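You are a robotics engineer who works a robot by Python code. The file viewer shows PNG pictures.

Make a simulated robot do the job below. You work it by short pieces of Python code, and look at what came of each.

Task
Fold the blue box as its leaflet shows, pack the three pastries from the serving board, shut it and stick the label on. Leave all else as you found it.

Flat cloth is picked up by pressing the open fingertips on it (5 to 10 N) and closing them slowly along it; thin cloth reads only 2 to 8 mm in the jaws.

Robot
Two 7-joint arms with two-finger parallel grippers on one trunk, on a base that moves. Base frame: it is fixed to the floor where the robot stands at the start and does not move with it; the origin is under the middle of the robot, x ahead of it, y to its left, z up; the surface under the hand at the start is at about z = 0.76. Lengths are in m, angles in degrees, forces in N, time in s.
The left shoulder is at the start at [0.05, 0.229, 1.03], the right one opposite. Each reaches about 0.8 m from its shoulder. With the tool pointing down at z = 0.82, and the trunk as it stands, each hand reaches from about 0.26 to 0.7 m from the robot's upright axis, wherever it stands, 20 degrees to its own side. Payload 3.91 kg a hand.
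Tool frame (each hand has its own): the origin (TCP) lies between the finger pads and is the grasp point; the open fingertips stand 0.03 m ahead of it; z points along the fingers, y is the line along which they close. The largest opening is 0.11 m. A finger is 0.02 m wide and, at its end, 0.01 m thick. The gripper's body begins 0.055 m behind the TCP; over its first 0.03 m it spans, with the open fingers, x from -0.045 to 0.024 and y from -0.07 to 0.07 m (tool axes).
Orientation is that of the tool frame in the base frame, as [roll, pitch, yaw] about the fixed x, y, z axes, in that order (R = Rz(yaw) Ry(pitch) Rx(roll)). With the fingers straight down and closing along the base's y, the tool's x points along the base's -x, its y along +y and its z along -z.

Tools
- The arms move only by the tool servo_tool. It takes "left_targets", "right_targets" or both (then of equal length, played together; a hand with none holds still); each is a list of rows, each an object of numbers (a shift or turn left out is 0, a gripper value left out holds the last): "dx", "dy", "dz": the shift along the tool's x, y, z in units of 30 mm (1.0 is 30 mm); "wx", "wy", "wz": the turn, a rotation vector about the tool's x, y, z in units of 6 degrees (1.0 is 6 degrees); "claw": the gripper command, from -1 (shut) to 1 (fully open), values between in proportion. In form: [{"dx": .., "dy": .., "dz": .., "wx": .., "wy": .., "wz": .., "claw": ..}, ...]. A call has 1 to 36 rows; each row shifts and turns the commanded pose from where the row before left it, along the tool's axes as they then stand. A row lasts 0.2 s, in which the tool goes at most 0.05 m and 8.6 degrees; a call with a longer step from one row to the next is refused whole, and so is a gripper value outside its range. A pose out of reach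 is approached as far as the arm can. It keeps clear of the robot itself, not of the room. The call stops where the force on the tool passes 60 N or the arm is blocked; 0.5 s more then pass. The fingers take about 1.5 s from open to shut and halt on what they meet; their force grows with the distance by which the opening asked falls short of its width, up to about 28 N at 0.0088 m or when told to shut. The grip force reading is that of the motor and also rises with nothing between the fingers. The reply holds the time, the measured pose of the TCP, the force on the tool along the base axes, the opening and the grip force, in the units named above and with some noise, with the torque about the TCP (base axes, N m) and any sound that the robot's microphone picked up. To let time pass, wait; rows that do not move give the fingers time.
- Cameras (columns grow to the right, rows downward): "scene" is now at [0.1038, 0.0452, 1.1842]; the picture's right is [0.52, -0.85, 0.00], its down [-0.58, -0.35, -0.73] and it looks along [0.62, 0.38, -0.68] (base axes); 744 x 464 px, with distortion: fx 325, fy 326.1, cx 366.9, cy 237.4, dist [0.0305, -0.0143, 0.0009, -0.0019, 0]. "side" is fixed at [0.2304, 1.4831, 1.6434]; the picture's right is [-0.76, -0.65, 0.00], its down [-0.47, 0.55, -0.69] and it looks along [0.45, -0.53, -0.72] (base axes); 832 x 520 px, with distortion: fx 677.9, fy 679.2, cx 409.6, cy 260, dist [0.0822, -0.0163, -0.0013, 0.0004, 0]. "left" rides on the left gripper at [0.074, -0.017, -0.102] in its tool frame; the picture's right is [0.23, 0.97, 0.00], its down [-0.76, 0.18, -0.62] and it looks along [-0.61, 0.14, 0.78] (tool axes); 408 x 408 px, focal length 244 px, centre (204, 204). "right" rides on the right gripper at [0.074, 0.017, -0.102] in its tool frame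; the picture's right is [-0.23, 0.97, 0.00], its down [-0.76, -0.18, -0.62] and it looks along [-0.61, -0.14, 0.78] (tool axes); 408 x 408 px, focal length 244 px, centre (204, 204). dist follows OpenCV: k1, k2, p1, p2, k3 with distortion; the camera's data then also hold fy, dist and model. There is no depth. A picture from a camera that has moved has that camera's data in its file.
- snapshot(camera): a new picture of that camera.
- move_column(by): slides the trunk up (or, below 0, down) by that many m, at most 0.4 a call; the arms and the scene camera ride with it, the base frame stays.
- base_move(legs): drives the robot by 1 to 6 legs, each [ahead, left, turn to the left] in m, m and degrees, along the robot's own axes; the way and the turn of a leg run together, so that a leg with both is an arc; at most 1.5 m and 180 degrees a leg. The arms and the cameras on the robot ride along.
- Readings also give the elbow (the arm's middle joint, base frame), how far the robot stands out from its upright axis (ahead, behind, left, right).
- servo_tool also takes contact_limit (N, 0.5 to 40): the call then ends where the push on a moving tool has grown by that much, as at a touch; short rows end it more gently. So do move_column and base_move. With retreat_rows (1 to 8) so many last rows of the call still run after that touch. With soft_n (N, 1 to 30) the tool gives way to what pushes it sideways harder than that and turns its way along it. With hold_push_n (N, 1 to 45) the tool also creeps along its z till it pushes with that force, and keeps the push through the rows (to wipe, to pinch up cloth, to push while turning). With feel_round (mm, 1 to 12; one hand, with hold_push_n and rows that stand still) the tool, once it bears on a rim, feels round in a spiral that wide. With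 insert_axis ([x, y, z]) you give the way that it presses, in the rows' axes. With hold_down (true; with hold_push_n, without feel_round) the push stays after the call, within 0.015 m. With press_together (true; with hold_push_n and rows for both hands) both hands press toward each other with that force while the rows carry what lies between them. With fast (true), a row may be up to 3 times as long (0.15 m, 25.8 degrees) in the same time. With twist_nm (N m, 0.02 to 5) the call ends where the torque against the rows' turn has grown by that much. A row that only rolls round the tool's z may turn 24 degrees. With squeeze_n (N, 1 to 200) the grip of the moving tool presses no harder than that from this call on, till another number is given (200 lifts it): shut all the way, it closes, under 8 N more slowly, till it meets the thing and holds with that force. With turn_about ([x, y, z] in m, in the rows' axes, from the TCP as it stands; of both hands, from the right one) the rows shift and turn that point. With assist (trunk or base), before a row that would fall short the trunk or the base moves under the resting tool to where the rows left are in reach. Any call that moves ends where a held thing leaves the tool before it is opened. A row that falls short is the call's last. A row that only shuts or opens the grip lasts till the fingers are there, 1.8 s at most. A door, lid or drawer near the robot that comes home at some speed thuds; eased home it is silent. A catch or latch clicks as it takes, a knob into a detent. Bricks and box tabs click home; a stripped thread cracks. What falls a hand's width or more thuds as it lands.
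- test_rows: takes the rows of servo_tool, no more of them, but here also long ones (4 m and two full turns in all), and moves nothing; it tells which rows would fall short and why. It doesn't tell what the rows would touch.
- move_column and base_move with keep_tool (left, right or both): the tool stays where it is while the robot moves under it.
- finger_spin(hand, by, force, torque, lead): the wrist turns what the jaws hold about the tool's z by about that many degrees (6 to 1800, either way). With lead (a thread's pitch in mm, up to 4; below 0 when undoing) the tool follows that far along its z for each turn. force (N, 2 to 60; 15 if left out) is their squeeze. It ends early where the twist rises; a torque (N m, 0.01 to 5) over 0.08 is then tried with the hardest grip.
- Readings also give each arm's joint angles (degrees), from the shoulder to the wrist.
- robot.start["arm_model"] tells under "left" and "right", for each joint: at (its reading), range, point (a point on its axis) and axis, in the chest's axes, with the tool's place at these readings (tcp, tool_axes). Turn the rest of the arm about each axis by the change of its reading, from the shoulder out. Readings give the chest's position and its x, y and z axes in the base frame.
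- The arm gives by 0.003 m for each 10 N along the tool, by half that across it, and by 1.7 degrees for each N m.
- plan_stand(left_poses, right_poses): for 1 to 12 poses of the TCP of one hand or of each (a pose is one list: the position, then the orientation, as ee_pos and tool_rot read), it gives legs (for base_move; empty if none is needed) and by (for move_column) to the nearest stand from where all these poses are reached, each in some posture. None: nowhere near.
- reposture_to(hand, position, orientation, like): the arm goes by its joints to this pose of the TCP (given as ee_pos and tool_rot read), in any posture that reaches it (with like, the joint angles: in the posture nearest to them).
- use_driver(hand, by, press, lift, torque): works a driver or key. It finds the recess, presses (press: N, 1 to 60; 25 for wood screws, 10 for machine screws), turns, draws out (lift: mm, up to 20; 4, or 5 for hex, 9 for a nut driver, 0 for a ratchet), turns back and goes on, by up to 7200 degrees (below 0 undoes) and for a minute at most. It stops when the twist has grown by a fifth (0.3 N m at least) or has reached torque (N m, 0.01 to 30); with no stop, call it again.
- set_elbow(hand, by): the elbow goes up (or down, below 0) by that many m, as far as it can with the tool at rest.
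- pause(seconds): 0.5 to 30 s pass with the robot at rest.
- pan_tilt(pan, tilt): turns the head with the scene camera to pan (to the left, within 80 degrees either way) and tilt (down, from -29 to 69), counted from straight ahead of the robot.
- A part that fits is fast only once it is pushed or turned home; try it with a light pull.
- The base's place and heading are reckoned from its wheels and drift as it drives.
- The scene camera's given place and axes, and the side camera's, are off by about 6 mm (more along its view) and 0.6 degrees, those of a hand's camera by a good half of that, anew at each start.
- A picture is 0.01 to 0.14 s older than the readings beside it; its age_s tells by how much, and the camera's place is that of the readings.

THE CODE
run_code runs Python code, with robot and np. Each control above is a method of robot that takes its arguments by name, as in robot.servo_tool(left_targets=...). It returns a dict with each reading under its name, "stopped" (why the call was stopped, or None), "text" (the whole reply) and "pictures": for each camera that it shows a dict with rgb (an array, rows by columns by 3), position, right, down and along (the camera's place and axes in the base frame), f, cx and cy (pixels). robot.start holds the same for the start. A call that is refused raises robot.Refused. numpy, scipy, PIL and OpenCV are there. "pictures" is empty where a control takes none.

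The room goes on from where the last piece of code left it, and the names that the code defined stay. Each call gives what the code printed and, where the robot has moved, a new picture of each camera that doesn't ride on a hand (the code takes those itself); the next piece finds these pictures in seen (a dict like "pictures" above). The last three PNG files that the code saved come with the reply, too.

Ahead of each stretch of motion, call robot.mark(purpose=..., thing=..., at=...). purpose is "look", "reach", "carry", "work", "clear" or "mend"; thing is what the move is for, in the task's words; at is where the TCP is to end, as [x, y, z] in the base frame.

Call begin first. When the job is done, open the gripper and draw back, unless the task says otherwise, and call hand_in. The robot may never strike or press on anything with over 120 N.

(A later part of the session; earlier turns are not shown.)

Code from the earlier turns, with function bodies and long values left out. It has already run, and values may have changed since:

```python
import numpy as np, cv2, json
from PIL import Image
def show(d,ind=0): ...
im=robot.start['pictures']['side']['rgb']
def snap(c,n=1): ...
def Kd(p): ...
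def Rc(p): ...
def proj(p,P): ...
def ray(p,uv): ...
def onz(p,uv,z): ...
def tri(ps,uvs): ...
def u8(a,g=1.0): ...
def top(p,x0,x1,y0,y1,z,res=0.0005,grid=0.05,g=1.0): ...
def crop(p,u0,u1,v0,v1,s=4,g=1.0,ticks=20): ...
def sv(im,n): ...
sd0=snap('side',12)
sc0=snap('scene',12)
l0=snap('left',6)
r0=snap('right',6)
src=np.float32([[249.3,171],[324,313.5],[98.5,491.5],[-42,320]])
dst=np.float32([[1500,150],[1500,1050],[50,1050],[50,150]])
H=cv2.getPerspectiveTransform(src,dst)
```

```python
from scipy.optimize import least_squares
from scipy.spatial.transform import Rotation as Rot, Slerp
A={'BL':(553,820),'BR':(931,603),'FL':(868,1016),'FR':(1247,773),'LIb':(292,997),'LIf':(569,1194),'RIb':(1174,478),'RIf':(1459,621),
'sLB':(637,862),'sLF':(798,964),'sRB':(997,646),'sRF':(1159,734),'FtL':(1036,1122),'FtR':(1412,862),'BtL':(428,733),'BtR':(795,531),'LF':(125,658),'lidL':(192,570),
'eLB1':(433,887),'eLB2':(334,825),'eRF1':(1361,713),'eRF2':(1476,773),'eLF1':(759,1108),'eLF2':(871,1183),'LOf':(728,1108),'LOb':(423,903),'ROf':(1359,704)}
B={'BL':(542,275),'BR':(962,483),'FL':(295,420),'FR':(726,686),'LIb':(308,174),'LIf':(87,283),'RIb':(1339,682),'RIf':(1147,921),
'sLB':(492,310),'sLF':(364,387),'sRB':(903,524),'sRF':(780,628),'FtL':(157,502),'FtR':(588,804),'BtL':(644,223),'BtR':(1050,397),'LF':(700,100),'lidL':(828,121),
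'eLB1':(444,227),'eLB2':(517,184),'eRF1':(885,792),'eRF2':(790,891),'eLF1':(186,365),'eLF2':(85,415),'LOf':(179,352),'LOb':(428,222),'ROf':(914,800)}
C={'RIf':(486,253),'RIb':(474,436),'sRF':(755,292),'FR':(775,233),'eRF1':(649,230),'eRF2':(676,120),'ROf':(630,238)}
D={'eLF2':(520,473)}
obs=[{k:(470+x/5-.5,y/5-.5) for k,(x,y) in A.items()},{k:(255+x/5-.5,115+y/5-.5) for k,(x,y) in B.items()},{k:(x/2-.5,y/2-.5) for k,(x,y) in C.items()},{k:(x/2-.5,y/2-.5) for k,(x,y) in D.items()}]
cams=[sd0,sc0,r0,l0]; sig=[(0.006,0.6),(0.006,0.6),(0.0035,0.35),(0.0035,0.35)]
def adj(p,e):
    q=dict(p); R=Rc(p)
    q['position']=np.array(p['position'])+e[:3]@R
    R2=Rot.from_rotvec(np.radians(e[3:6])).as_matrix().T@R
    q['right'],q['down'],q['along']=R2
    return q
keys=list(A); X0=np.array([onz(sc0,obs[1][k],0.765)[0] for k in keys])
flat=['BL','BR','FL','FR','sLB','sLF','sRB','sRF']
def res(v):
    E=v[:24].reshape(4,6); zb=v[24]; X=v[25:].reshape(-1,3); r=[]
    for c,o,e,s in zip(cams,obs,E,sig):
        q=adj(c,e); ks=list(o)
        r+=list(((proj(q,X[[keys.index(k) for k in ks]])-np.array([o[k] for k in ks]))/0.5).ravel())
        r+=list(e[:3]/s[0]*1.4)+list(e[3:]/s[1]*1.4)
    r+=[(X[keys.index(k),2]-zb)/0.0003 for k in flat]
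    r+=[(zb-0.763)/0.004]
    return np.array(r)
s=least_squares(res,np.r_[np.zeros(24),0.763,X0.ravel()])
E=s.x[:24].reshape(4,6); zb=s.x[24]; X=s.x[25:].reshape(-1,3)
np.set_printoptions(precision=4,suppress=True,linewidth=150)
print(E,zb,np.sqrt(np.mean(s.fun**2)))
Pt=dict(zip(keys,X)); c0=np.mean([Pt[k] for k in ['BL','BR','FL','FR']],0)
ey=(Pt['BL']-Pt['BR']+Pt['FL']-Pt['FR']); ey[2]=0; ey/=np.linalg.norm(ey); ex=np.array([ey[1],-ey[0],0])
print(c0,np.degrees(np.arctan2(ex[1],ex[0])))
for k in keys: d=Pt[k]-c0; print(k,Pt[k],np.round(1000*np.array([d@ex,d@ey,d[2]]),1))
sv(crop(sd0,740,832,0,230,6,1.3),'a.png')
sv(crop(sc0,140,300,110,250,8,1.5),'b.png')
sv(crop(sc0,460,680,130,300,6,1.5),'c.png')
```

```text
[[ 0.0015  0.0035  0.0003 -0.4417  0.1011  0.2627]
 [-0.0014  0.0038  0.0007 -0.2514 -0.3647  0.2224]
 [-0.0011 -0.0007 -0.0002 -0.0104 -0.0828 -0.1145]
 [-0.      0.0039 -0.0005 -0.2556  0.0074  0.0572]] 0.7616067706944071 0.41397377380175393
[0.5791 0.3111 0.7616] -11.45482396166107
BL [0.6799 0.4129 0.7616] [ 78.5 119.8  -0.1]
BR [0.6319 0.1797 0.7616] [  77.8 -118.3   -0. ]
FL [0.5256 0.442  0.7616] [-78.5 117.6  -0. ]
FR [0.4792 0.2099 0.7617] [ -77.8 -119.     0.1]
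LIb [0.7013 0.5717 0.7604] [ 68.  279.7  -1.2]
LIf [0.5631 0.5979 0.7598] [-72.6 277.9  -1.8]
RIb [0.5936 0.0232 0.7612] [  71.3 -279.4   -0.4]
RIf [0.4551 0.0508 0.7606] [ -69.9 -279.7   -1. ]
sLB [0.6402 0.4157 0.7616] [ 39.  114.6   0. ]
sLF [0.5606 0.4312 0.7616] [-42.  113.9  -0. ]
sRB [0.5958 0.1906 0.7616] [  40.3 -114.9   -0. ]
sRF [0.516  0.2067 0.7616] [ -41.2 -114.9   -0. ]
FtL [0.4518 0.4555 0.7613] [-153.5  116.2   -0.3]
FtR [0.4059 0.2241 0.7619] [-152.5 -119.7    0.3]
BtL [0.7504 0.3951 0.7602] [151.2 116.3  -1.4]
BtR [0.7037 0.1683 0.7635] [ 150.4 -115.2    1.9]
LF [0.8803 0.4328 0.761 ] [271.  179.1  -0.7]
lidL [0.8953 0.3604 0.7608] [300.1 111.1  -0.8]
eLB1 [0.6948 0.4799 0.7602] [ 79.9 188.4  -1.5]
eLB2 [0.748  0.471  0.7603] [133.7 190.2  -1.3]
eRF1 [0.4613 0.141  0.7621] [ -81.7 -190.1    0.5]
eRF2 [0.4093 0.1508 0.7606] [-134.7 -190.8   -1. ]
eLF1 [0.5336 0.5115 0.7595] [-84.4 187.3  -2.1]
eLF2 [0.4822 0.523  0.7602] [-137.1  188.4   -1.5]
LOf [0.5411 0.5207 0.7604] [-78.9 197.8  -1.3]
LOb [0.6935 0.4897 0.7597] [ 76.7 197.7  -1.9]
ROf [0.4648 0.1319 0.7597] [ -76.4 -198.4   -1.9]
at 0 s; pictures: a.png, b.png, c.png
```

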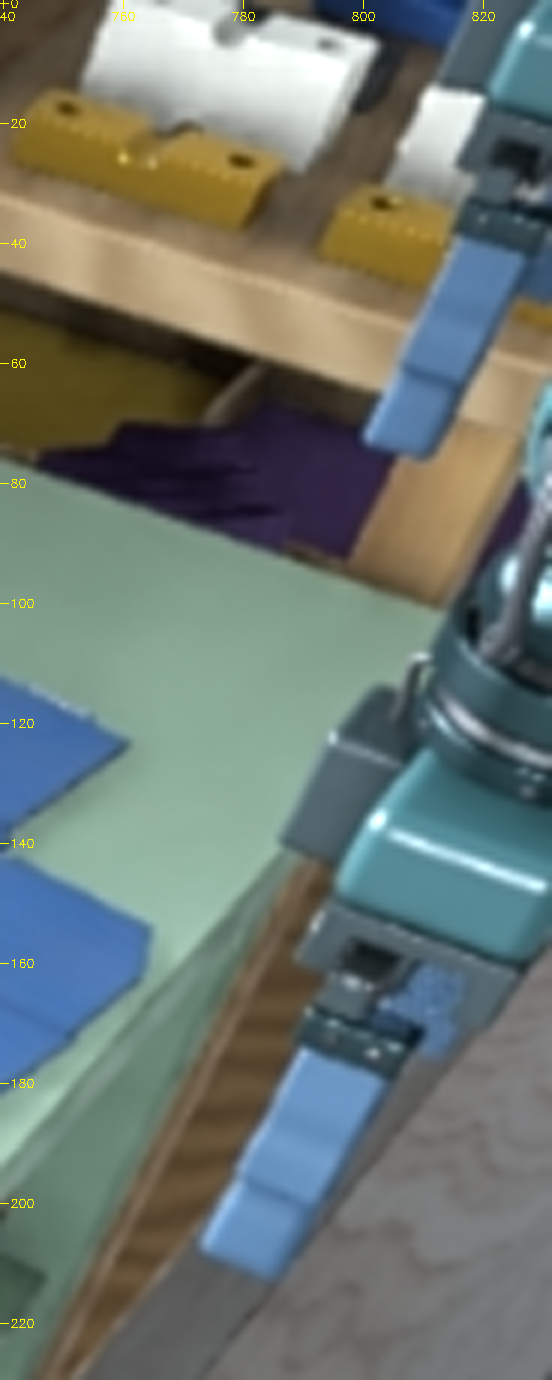

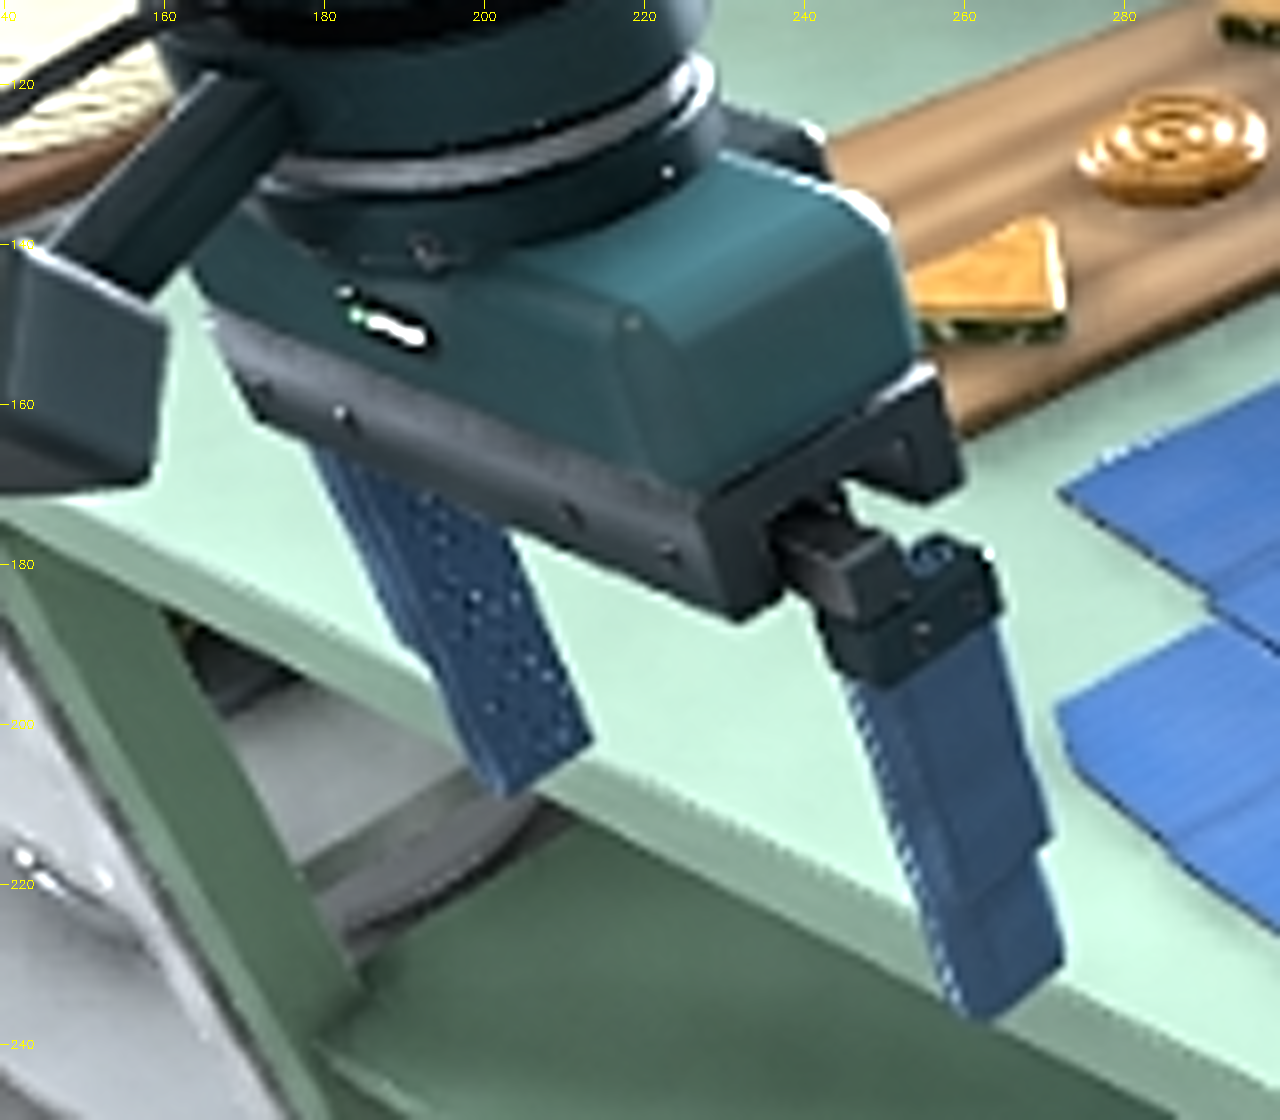

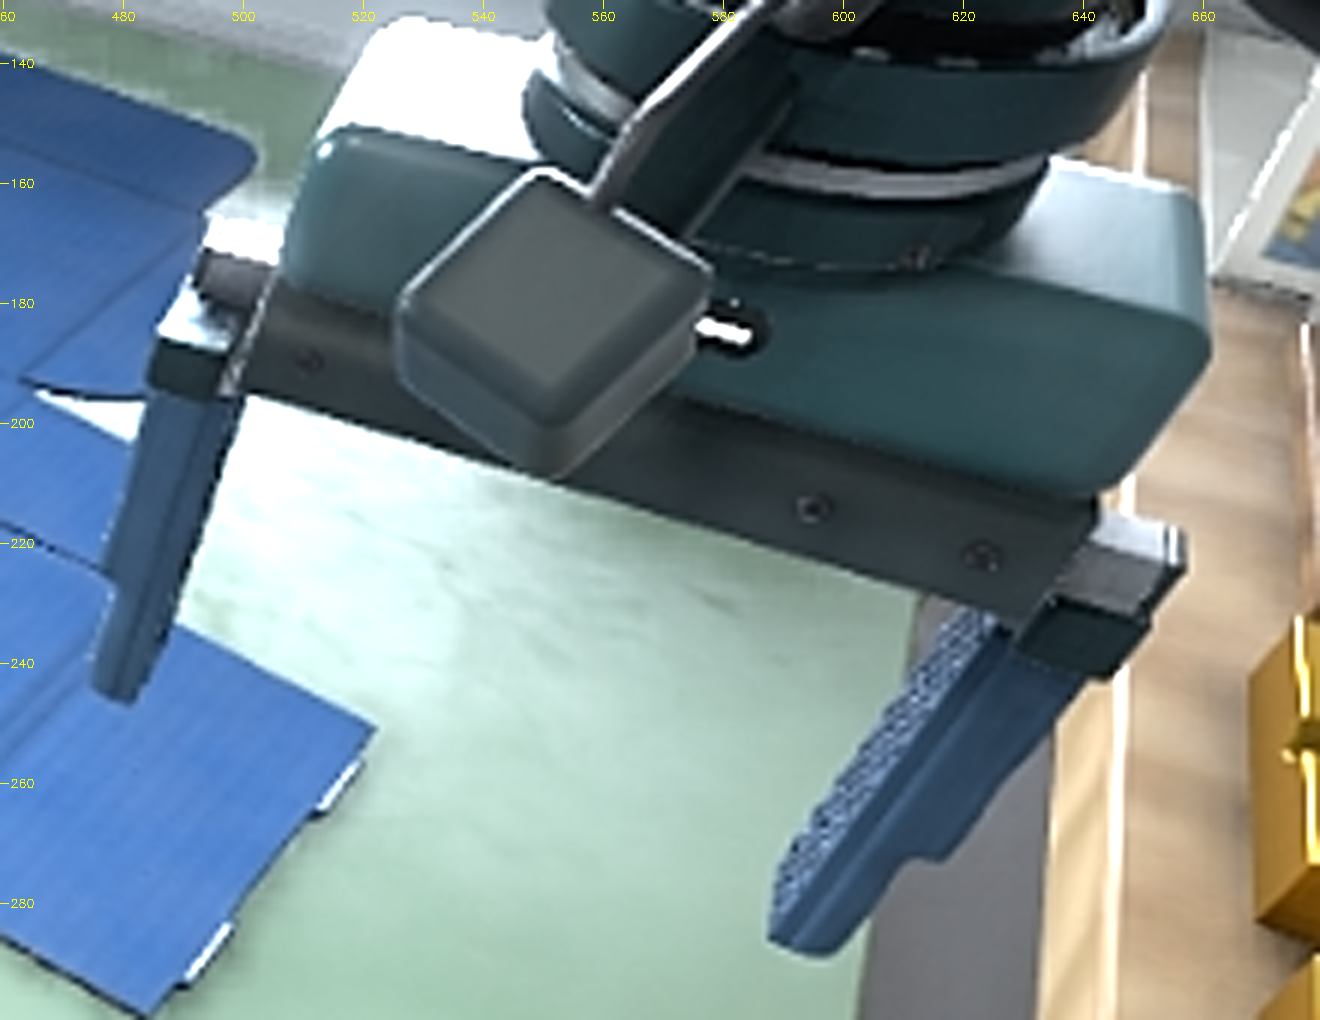

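```python
LP=np.array([0.3113,0.3970,0.9113]); RP=np.array([0.4163,0.0160,0.9370])
fk_pts=[ # cam, world, uv
(1,LP+[-0.01,0.055,-0.03],(140+503/8-.5,110+797/8-.5)),(1,LP+[0.01,0.055,-0.03],(140+595/8-.5,110+743/8-.5)),
(1,LP+[-0.01,-0.055,-0.03],(140+955/8-.5,110+1008/8-.5)),
(1,RP+[-0.01,0.055,-0.03],(460+137/6-.5,130+702/6-.5)),
(0,LP+[0.01,0.062,-0.03],(740+198/6-.5,1249/6-.5)),(0,LP+[-0.01,0.062,-0.03],(740+273/6-.5,1281/6-.5)),
(0,RP+[0.01,0.062,-0.03],(740+361/6-.5,444/6-.5)),(0,RP+[-0.01,0.062,-0.03],(740+431/6-.5,461/6-.5)),
(3,LP+[-0.01,0.055,-0.03],(590/2-.5,334/2-.5)),(3,LP+[0.01,0.055,-0.03],(565/2-.5,382/2-.5)),
(3,LP+[-0.01,-0.055,-0.03],(230/2-.5,255/2-.5)),
(2,RP+[-0.01,0.055,-0.03],(605/2-.5,261/2-.5)),(2,RP+[-0.01,-0.055,-0.03],(239/2-.5,338/2-.5)),(2,RP+[0.01,-0.055,-0.03],(263/2-.5,386/2-.5))]
for ci,W,uv in fk_pts: print(ci,proj(cams[ci],W)[0]-uv,proj(adj(cams[ci],E[ci]),W)[0]-uv)
def res2(v):
    E=v[:24].reshape(4,6)
    r=[(proj(adj(cams[ci],E[ci]),W)[0]-uv)/(0.8 if ci<2 else 1.5) for ci,W,uv in fk_pts]
    return np.r_[res(v),np.ravel(r)]
s=least_squares(res2,s.x)
E=s.x[:24].reshape(4,6); zb=s.x[24]; X=s.x[25:].reshape(-1,3); print(E,zb)
for ci,W,uv in fk_pts: print(ci,proj(adj(cams[ci],E[ci]),W)[0]-uv)
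Pt=dict(zip(keys,X)); c0=np.mean([Pt[k] for k in ['sLB','sRB','sLF','sRF']],0)
ey=(Pt['LIb']-Pt['RIb']+Pt['LIf']-Pt['RIf']); ey[2]=0; ey/=np.linalg.norm(ey); ex=np.array([ey[1],-ey[0],0])
print(c0,np.degrees(np.arctan2(ex[1],ex[0])))
sdA=adj(sd0,E[0]); scA=adj(sc0,E[1]); rA=adj(r0,E[2]); lA=adj(l0,E[3])
def topb(p,c,yaw,x0,x1,y0,y1,z,res=0.0004,grid=0.02,g=1.0):
    a=np.radians(yaw); ex=np.array([np.cos(a),np.sin(a),0]); ey=np.array([-np.sin(a),np.cos(a),0])
    xs=np.arange(x1,x0,-res); ys=np.arange(y1,y0,-res)
    X,Y=np.meshgrid(xs,ys,indexing='ij')
    P=np.array([c[0],c[1],z])+X.reshape(-1,1)*ex+Y.reshape(-1,1)*ey
    uv=proj(p,P).astype(np.float32)
    im=u8(cv2.remap(np.asarray(p['rgb'],np.float32),uv[:,0].reshape(X.shape),uv[:,1].reshape(X.shape),cv2.INTER_CUBIC),g).copy()
    for x in np.arange(np.ceil(x0/grid)*grid,x1,grid):
        r=int(round((x1-x)/res)); cv2.putText(im,f'{x*1000:.0f}',(2,r+4),0,0.4,(255,255,0),1)
        for y in np.arange(np.ceil(y0/grid)*grid,y1,grid):
            cc=int(round((y1-y)/res)); cv2.circle(im,(cc,r),1,(255,255,0),-1)
    for y in np.arange(np.ceil(y0/grid)*grid,y1,grid):
        cc=int(round((y1-y)/res)); cv2.putText(im,f'{y*1000:.0f}',(cc-12,12),0,0.4,(255,255,0),1)
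    return im
yaw0=np.degrees(np.arctan2(ex[1],ex[0]))
sv(topb(sdA,c0,yaw0,-0.2,0.4,-0.3,0.3,zb,g=1.6),'a.png')
sv(topb(scA,c0,yaw0,-0.2,0.4,-0.3,0.3,zb,g=1.4),'b.png')
print('table corners',onz(scA,[(588,391),(122,163)],0.76),onz(sdA,[(523,447),(578,19),(812,100),(283,218)],0.76))
im=u8(sd0['rgb'],1.5).copy()
for cx,cy,col in [(0,0,(255,0,0)),(0.06,0.41,(0,255,0))]:
    t=np.linspace(0,2*np.pi,100)
    for z in (0.05,0.25):
        for q in proj(sdA,np.c_[cx+0.295*np.cos(t),cy+0.295*np.sin(t),t*0+z]): cv2.circle(im,(int(q[0]),int(q[1])),1,col,-1)
sv(im,'c.png')
```

```text
1 [-1.6819  2.7486] [ 1.4923 -0.6   ]
1 [-2.0098  2.4391] [ 1.0476 -0.8834]
1 [-3.6309  2.8451] [-0.4592 -0.9848]
1 [-2.2574  5.3529] [1.4822 0.3031]
0 [3.7066 7.7985] [ 1.2555 -1.3907]
0 [4.0543 7.8407] [ 1.5727 -1.4301]
0 [3.1444 7.5859] [ 0.8865 -1.7072]
0 [2.3609 8.2199] [ 0.0958 -1.1224]
3 [-1.7943  4.4752] [-2.1055 -2.8889]
3 [-2.5885  5.5915] [-2.8523 -1.3617]
3 [-3.5606  5.5214] [-3.4328 -2.2994]
2 [-5.0427  1.8446] [-2.678   3.3235]
2 [-4.3332  2.4813] [-2.0097  3.4624]
2 [-2.8835  3.6475] [-0.7758  4.524 ]
[[ 0.0038  0.0015 -0.001  -0.472   0.05    0.1946]
 [-0.0005  0.0027 -0.0004 -0.3134 -0.2991  0.2088]
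 [-0.0021  0.0015 -0.0003  0.0908 -0.1    -0.2674]
 [-0.0016  0.0026 -0.0013 -0.3877 -0.0578  0.0829]] 0.7628986205986897
1 [ 0.791  -0.1762]
1 [ 0.3397 -0.4667]
1 [-1.2518 -0.5177]
1 [-0.0267  0.9034]
0 [ 0.2213 -0.028 ]
0 [ 0.5086 -0.0454]
0 [ 0.3579 -0.4696]
0 [-0.4497  0.1338]
3 [ 0.2505 -1.2369]
3 [-0.6031  0.0246]
3 [ 0.1165 -0.0699]
2 [-0.6656  0.204 ]
2 [-0.0598  0.2036]
2 [0.947 1.527]
[0.5782 0.3092 0.7629] -11.124271912389649
table corners [[ 0.3876 -0.1023  0.76  ]
 [ 0.4007  0.9374  0.76  ]] [[ 0.4131  1.0175  0.76  ]
 [ 1.0014 -0.1134  0.76  ]
 [ 0.4067 -0.1078  0.76  ]
 [ 1.027   0.9158  0.76  ]]
at 0 s; pictures: a.png, b.png, c.png
```

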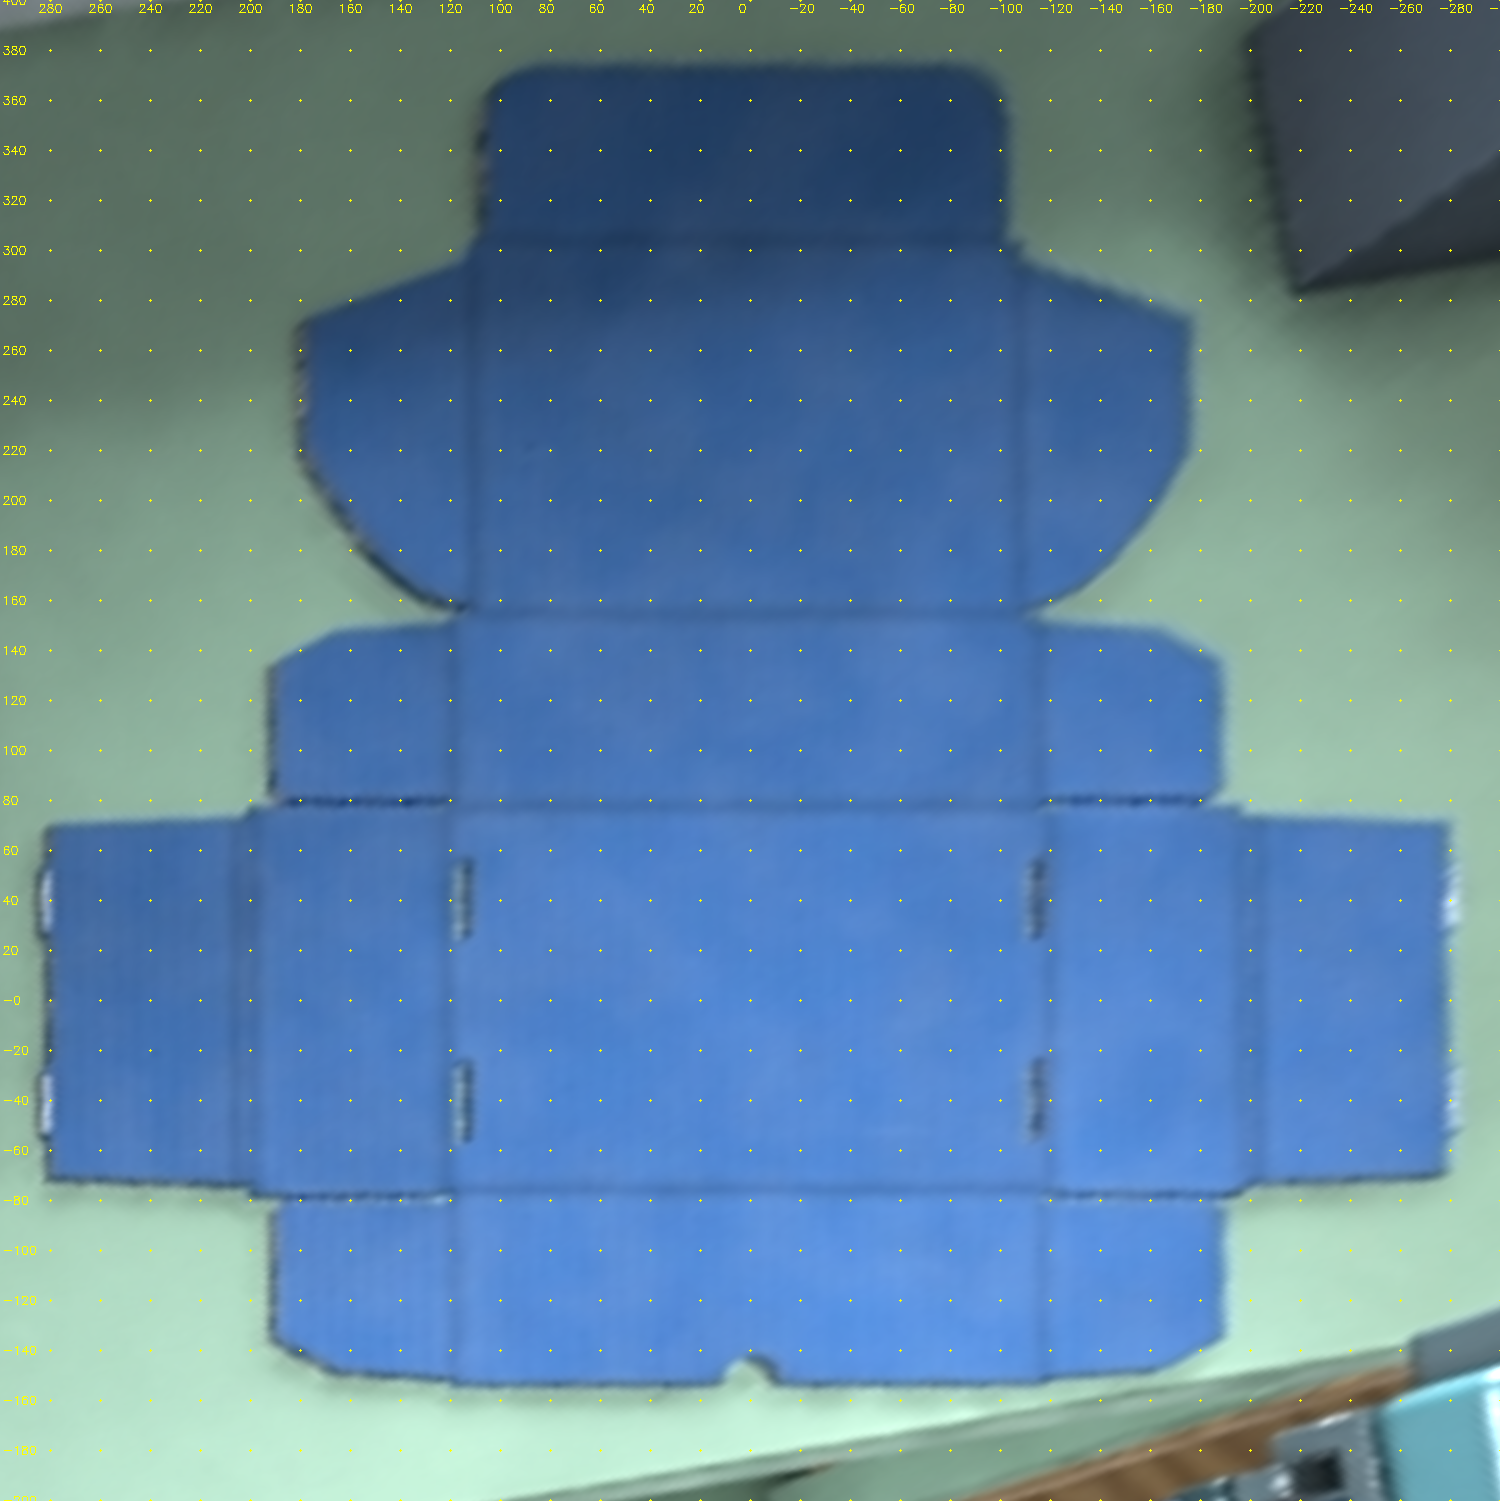

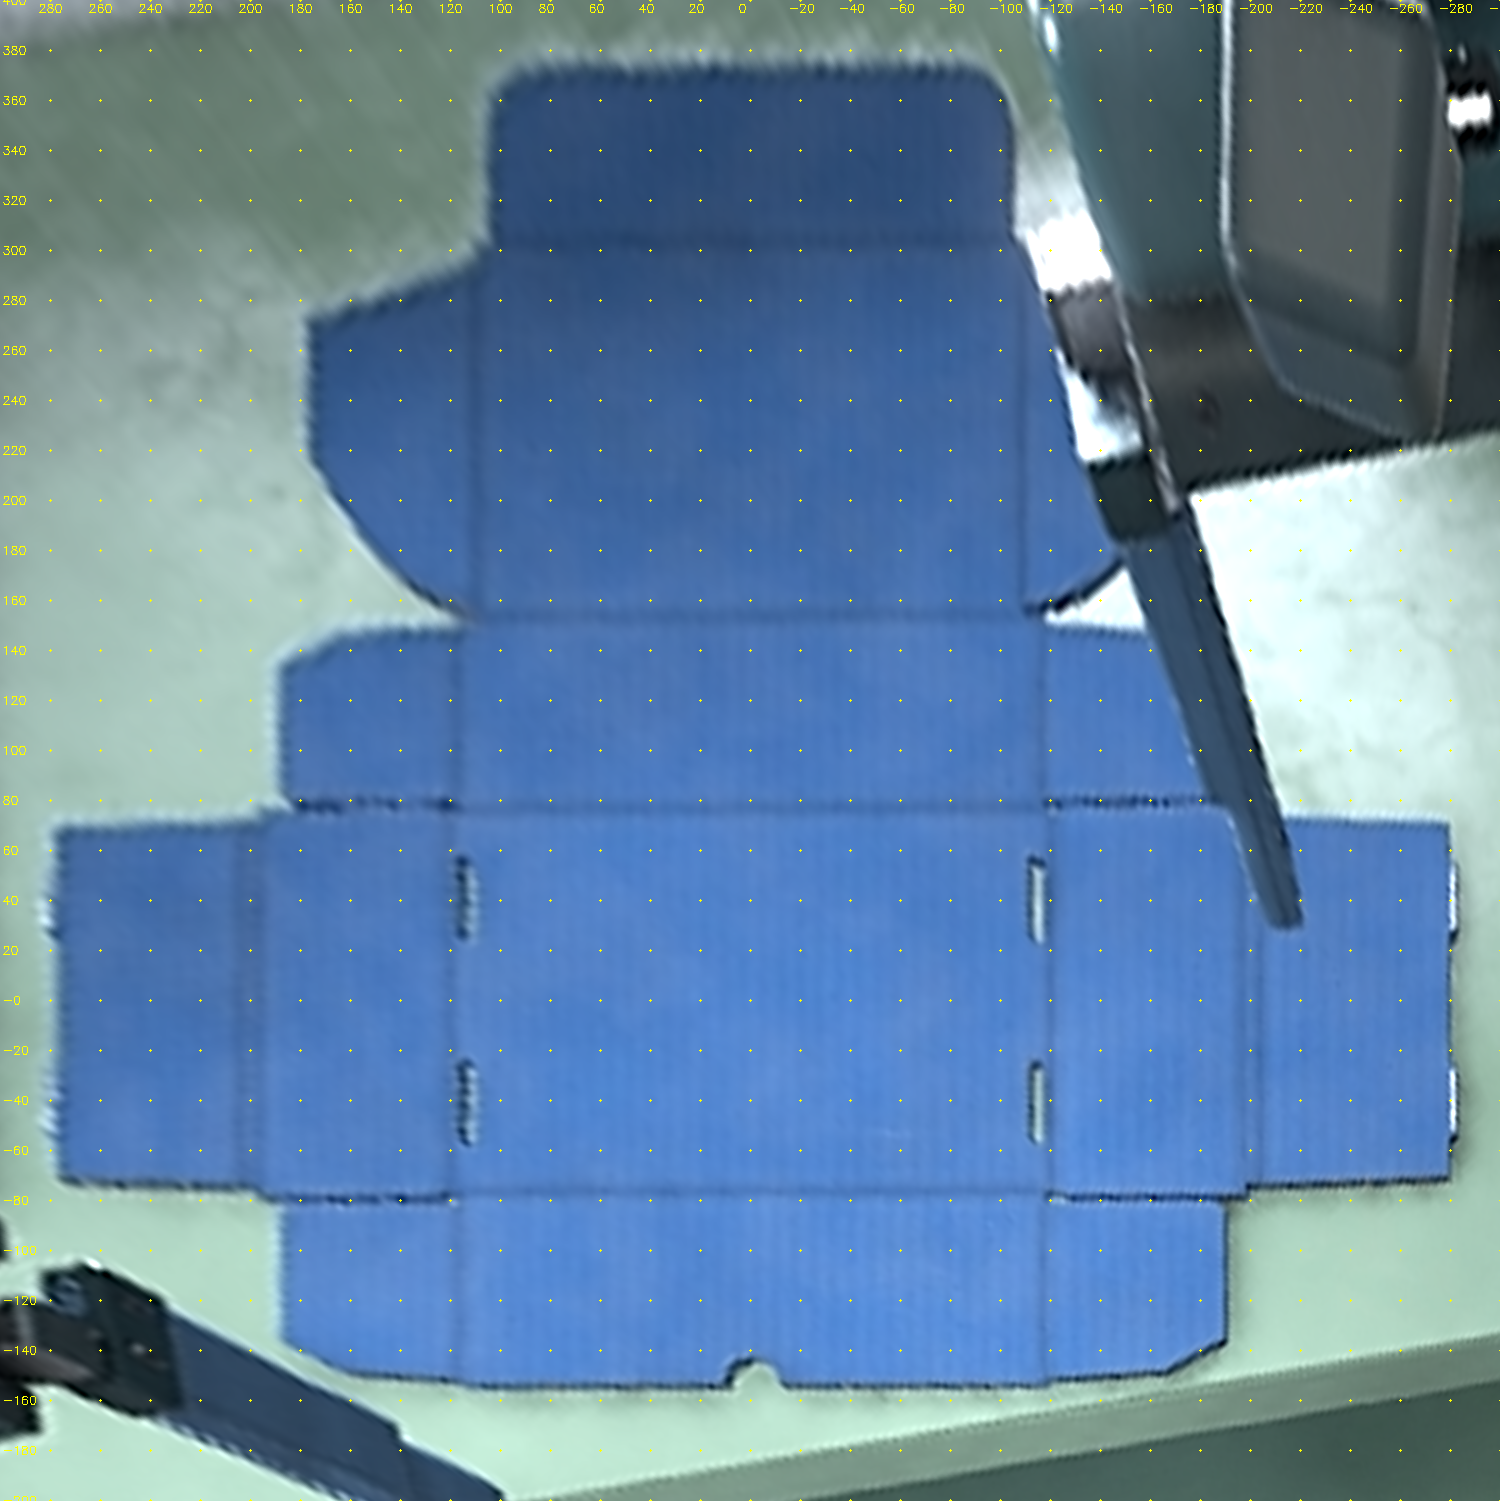

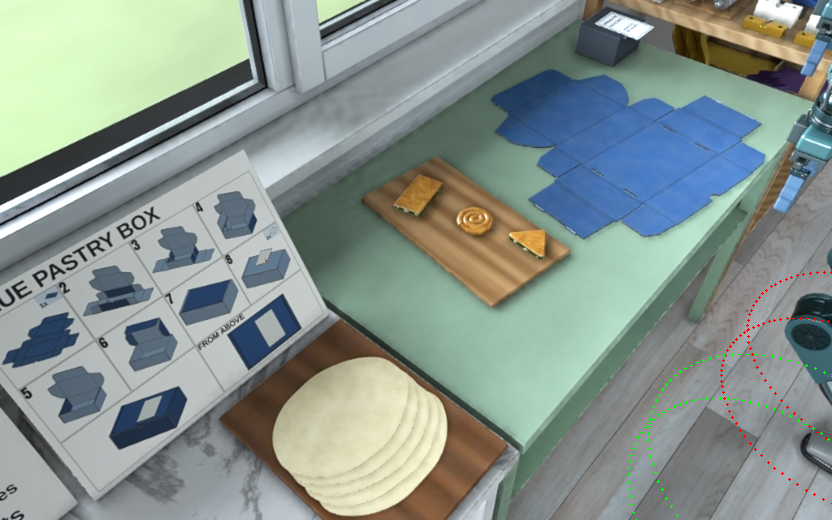

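```python
print(proj(sdA,[[0.0655,0.5363,1.0042],[0.3111,0.3968,1.10],[0.05,0.229,1.03],[0,0,0.3],[0,0,0.05]]))
print(onz(sdA,[(810,320),(790,335),(815,390),(803,445),(820,470)],0.2))
print(onz(sdA,[(810,320),(790,335),(815,390),(803,445),(820,470)],0.1))
print('leg foot',onz(sdA,[(693,320),(700,322)],0.0), onz(scA,[(220,316)],0))
sv(crop(sd0,680,832,230,520,5,1.8),'a.png')
AM=robot.start['arm_model']
def fk(hand,q,full=False):
    m=AM[hand]; R=np.eye(3); t=np.zeros(3); pts=[]; axs=[]
    for i in range(7):
        a=np.array(m['axis'][i]); a=a/np.linalg.norm(a); p=np.array(m['point'][i])
        pts.append(R@p+t); axs.append(R@a)
        Ri=Rot.from_rotvec(a*np.radians(q[i]-m['at'][i])).as_matrix()
        t=R@(p-Ri@p)+t; R=R@Ri
    P=R@np.array(m['tcp'])+t; T=R@np.array(m['tool_axes']).T
    return (P,T,np.array(pts),np.array(axs)) if full else (P,T)
for h in ['left','right']:
    P,T,pts,ax=fk(h,AM[h]['at'],True); print(h,P,np.linalg.norm(pts[3]-pts[1]),np.linalg.norm(pts[5]-pts[3]))
    q=list(AM[h]['at']); q[3]=2; P,T,pts,ax=fk(h,q,True); print(np.linalg.norm(pts[5]-pts[1]))
    q[3]=144; P,T,pts,ax=fk(h,q,True); print(np.linalg.norm(pts[5]-pts[1]))
    print(fk(h,[0]*7,True))
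```

```text
[[1001.1307  253.8687]
 [ 859.5157   72.8605]
 [1077.3174  127.1172]
 [ 893.782   350.4453]
 [ 844.1476  407.1682]]
[[ 0.1693 -0.0783  0.2   ]
 [ 0.19    0.0047  0.2   ]
 [ 0.087   0.1345  0.2   ]
 [ 0.0582  0.3019  0.2   ]
 [ 0.0106  0.3396  0.2   ]]
[[ 0.1654 -0.1864  0.1   ]
 [ 0.1875 -0.0977  0.1   ]
 [ 0.0774  0.0412  0.1   ]
 [ 0.0465  0.2202  0.1   ]
 [-0.0044  0.2605  0.1   ]]
leg foot [[ 0.4207 -0.0716  0.    ]
 [ 0.4017 -0.0778  0.    ]] [[0.4412 0.9827 0.    ]]
left [ 0.3111  0.3967 -0.1185] 0.3106559833642353 0.3006506610669599
0.6105988470668307
0.22679196795182788
(array([ 0.0502,  0.229 , -0.8   ]), array([[-1.    ,  0.0001, -0.    ],
       [ 0.0001,  1.    ,  0.0003],
       [ 0.    ,  0.0003, -1.    ]]), array([[ 0.05  ,  0.1646,  0.    ],
       [ 0.05  ,  0.229 ,  0.    ],
       [ 0.05  ,  0.229 , -0.093 ],
       [ 0.0701,  0.229 , -0.31  ],
       [ 0.0501,  0.229 , -0.406 ],
       [ 0.0502,  0.2291, -0.61  ],
       [ 0.0502,  0.2291, -0.665 ]]), array([[ 0.    , -1.    ,  0.    ],
       [ 1.    ,  0.    ,  0.0001],
       [-0.0002, -0.    ,  1.    ],
       [-0.    , -1.    , -0.0001],
       [-0.0001, -0.0001,  1.    ],
       [ 0.    , -1.    , -0.0002],
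       [ 0.    , -0.0003,  1.    ]]))
right [ 0.4162  0.0158 -0.0932] 0.31061271706097293 0.3006948286884894
0.6106016425103666
0.22675230759049564
(array([ 0.0498, -0.229 , -0.8   ]), array([[-1.    , -0.0002, -0.0002],
       [-0.0002,  1.    ,  0.0001],
       [ 0.0002,  0.0001, -1.    ]]), array([[ 0.05  , -0.1646,  0.    ],
       [ 0.05  , -0.229 ,  0.    ],
       [ 0.05  , -0.229 , -0.093 ],
       [ 0.0699, -0.229 , -0.31  ],
       [ 0.0499, -0.229 , -0.4059],
       [ 0.0499, -0.229 , -0.61  ],
       [ 0.0499, -0.229 , -0.665 ]]), array([[ 0.    , -1.    ,  0.    ],
       [-1.    ,  0.    , -0.    ],
       [-0.    ,  0.    , -1.    ],
       [ 0.0001, -1.    , -0.    ],
       [-0.0001,  0.0001, -1.    ],
       [ 0.0001, -1.    , -0.0001],
       [-0.0002,  0.0001, -1.    ]]))
at 0 s; pictures: a.png
```

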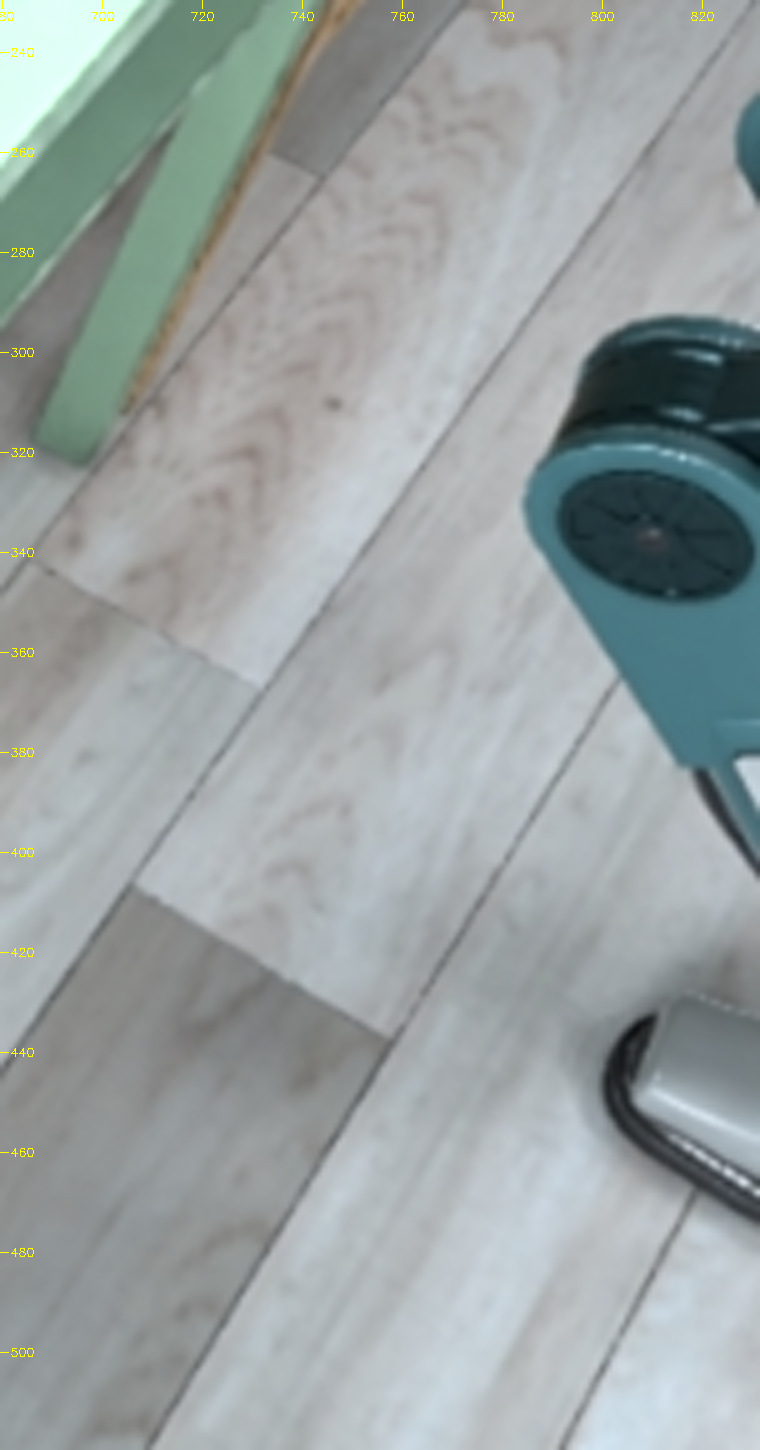

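```python
ST={}
def upd(r):
    for k,v in r.items():
        if k not in('pictures','text'): ST[k]=v
    return r
def rpy(a): return Rot.from_euler('xyz',a,degrees=True).as_matrix()
def pose(h): return np.array(ST[h+'_ee_pos'],float),rpy(ST[h+'_tool_rot'])
upd(robot.start)
robot.mark(purpose='reach',thing='blue box',at=[0.50,0.73,0.911])
r=upd(robot.base_move(legs=[[0.078,0.408,-11.2]]))
print(r['text'])
r=upd(robot.pan_tilt(pan=0,tilt=42))
print(r['text'])
```

```text
clock: 4.2
left_ee_pos: [0.4961, 0.7306, 0.9109]
left_tool_rot: [180.0, 0.0, 169.2]
left_ft_force: [-0.3, 0.0, 1.3]
left_torque: [0.0, 0.04, 0.01]
left_width: 0.11
left_grasp_force: 0.0
left_joint angles: [-7.1, 83.7, 25.8, 124.7, 95.6, -108.8, 33.8]
left_elbow: [0.2807, 0.9177, 1.0033]
right_ee_pos: [0.5287, 0.3365, 0.9371]
right_tool_rot: [180.0, 0.0, 169.2]
right_ft_force: [0.0, -0.9, 0.4]
right_torque: [-0.05, 0.0, 0.02]
right_width: 0.1099
right_grasp_force: 0.1
right_joint angles: [89.0, 9.8, -71.2, 92.4, -90.2, 108.6, -97.6]
right_elbow: [0.4219, 0.0756, 1.0294]
trunk travel left (down, up): [-0.25, 0.253]
robot x, y, heading: [0.1186, 0.4009, -10.7]
stands out: [0.461, 0.295, 0.603, 0.324]
chest position: [0.1162, 0.3991, 1.0295]
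chest axes: [[0.9823, -0.1871, 0.0002], [0.1871, 0.9823, 0.0001], [-0.0002, -0.0001, 1.0]]
head pan, tilt: [31.3, 43.0]
clock: 5.6
left_ee_pos: [0.4963, 0.7308, 0.9108]
left_tool_rot: [180.0, 0.0, 169.2]
left_ft_force: [0.8, 0.6, 0.5]
left_torque: [0.0, 0.0, 0.0]
left_width: 0.11
left_grasp_force: 0.0
left_joint angles: [-7.1, 83.7, 25.8, 124.7, 95.6, -108.8, 33.8]
left_elbow: [0.2807, 0.9177, 1.0033]
right_ee_pos: [0.5289, 0.3367, 0.937]
right_tool_rot: [180.0, 0.0, 169.2]
right_ft_force: [-0.1, 0.3, 0.1]
right_torque: [-0.01, 0.02, -0.03]
right_width: 0.1099
right_grasp_force: 0.1
right_joint angles: [89.0, 9.9, -71.2, 92.4, -90.2, 108.6, -97.6]
right_elbow: [0.4219, 0.0756, 1.0294]
trunk travel left (down, up): [-0.25, 0.253]
robot x, y, heading: [0.1186, 0.4011, -10.7]
stands out: [0.461, 0.295, 0.603, 0.324]
chest position: [0.1164, 0.3994, 1.0295]
chest axes: [[0.9823, -0.1871, 0.0], [0.1871, 0.9823, 0.0], [0.0, 0.0, 1.0]]
head pan, tilt: [-0.1, 42.0]
at 6 s; pictures: scene, side
```

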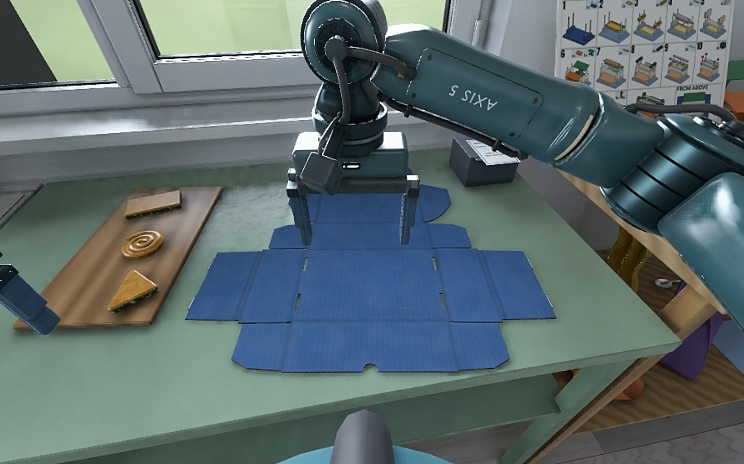

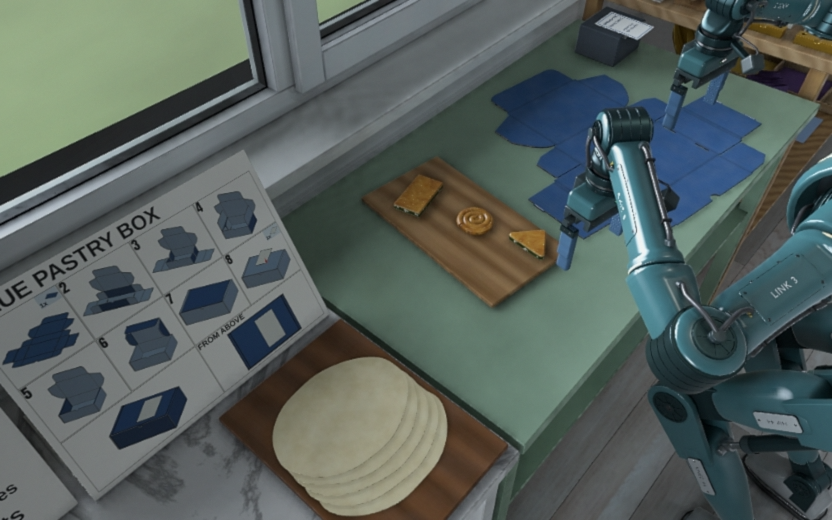

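```python
ECAM={'side':E[0].copy(),'scene':E[1].copy(),'right':E[2].copy(),'left':E[3].copy()}
def cam(c,n=3): return adj(snap(c,n),ECAM[c])
def hinge(p,ax,deg):
    T=np.eye(4); R=Rot.from_rotvec(np.array(ax,float)*np.radians(deg)).as_matrix(); T[:3,:3]=R; T[:3,3]=np.array(p,float)-R@np.array(p,float); return T
ANG=dict(F=0,B=0,lid=0,tuck=0,**{k+s:0 for k in['eF','eB','O','S','I','fl'] for s in 'LR'})
def panels(a,zh=0.0):
    out={}; I=np.eye(4)
    def add(n,T,pts): out[n]=(T,np.array([[x,y,0.] for x,y in pts]))
    add('base',I,[(-77,-120),(-77,120),(77,120),(77,-120)])
    TF=hinge([-77,0,zh],[0,1,0],a['F']); TB=hinge([77,0,zh],[0,-1,0],a['B'])
    add('F',TF,[(-77,-117.5),(-153.5,-117.5),(-153.5,-11),(-144,-5),(-144,5),(-153.5,11),(-153.5,117.5),(-77,117.5)])
    add('B',TB,[(77,-117.5),(154,-117.5),(154,117.5),(77,117.5)])
    TL=TB@hinge([154,0,zh],[0,-1,0],a['lid']); add('lid',TL,[(154,-110),(304,-110),(304,110),(154,110)])
    add('tuck',TL@hinge([304,0,zh],[0,-1,0],a['tuck']),[(304,-105),(358,-103),(369,-97),(374,-85),(374,85),(369,97),(358,103),(304,105)])
    for s,g in(('L',1),('R',-1)):
        ear=[(80.5,117.5),(152,117.5),(148,165),(135,190),(80.5,190)]
        add('eF'+s,TF@hinge([0,117.5*g,zh],[g,0,0],a['eF'+s]),[(-x,y*g) for x,y in ear])
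        add('eB'+s,TB@hinge([0,117.5*g,zh],[g,0,0],a['eB'+s]),[(x,y*g) for x,y in ear])
        add('fl'+s,TL@hinge([0,110*g,zh],[g,0,0],a['fl'+s]),[(x,y*g) for x,y in[(156,110),(166,133),(190,158),(220,177),(272,177),(296,110)]])
        TO=hinge([0,120*g,zh],[g,0,0],a['O'+s]); add('O'+s,TO,[(-77,120*g),(-77,197*g),(77,197*g),(77,120*g)])
        TS=TO@hinge([0,197*g,zh],[g,0,0],a['S'+s]); add('S'+s,TS,[(-74,197*g),(-74,204.5*g),(74,204.5*g),(74,197*g)])
        TI=TS@hinge([0,204.5*g,zh],[g,0,0],a['I'+s])
        add('I'+s,TI,[(x,y*g) for x,y in[(-74,204.5),(-71,279),(-55,279),(-54,282.5),(-27,282.5),(-26,279),(26,279),(27,282.5),(54,282.5),(55,279),(71,279),(74,204.5)]])
        for k,gx in(('f',-1),('b',1)): add('s'+s+k,I,[(gx*24,111.7*g),(gx*57,111.7*g),(gx*57,117.3*g),(gx*24,117.3*g)])
    return out
BOX=dict(c=np.array([0.5782,0.3092,0.7629]),yaw=-11.12)
def RB(): return rpy([0,0,BOX['yaw']])
def W(p): return BOX['c']+np.asarray(p,float)*0.001@RB().T      # box mm (Z=0 top of floor) -> world
def Bx(p): return (np.asarray(p,float)-BOX['c'])@RB()*1000
def ppt(name,xy,a=None):
    T=panels(a or ANG)[name][0]; return (T@np.array([xy[0],xy[1],0,1.]))[:3]
def overlay(p,u0,u1,v0,v1,s=4,g=1.4,a=None,only=None,ticks=20):
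    im=crop(p,u0,u1,v0,v1,s,g,ticks)
    for n,(T,pts) in panels(a or ANG).items():
        if only is not None and n not in only: continue
        Q=pts@T[:3,:3].T+T[:3,3]; Q=np.vstack([Q,Q[:1]])
        for i in range(len(Q)-1):
            m=max(2,int(np.linalg.norm(Q[i+1]-Q[i])/5)); uv=proj(p,W(np.linspace(Q[i],Q[i+1],m)))
            for u,v in uv:
                if u>-1000: cv2.circle(im,(int(round((u-u0+.5)*s-.5)),int(round((v-v0+.5)*s-.5))),1,(255,60,0),-1)
    return im
sc1=cam('scene',8); r1=cam('right',6); l1=cam('left',4); sd1=cam('side',6)
sv(overlay(sc1,170,570,170,390,4),'a.png'); sv(overlay(r1,0,408,0,290,4),'b.png')
```

```text
at 6 s; pictures: a.png, b.png
```

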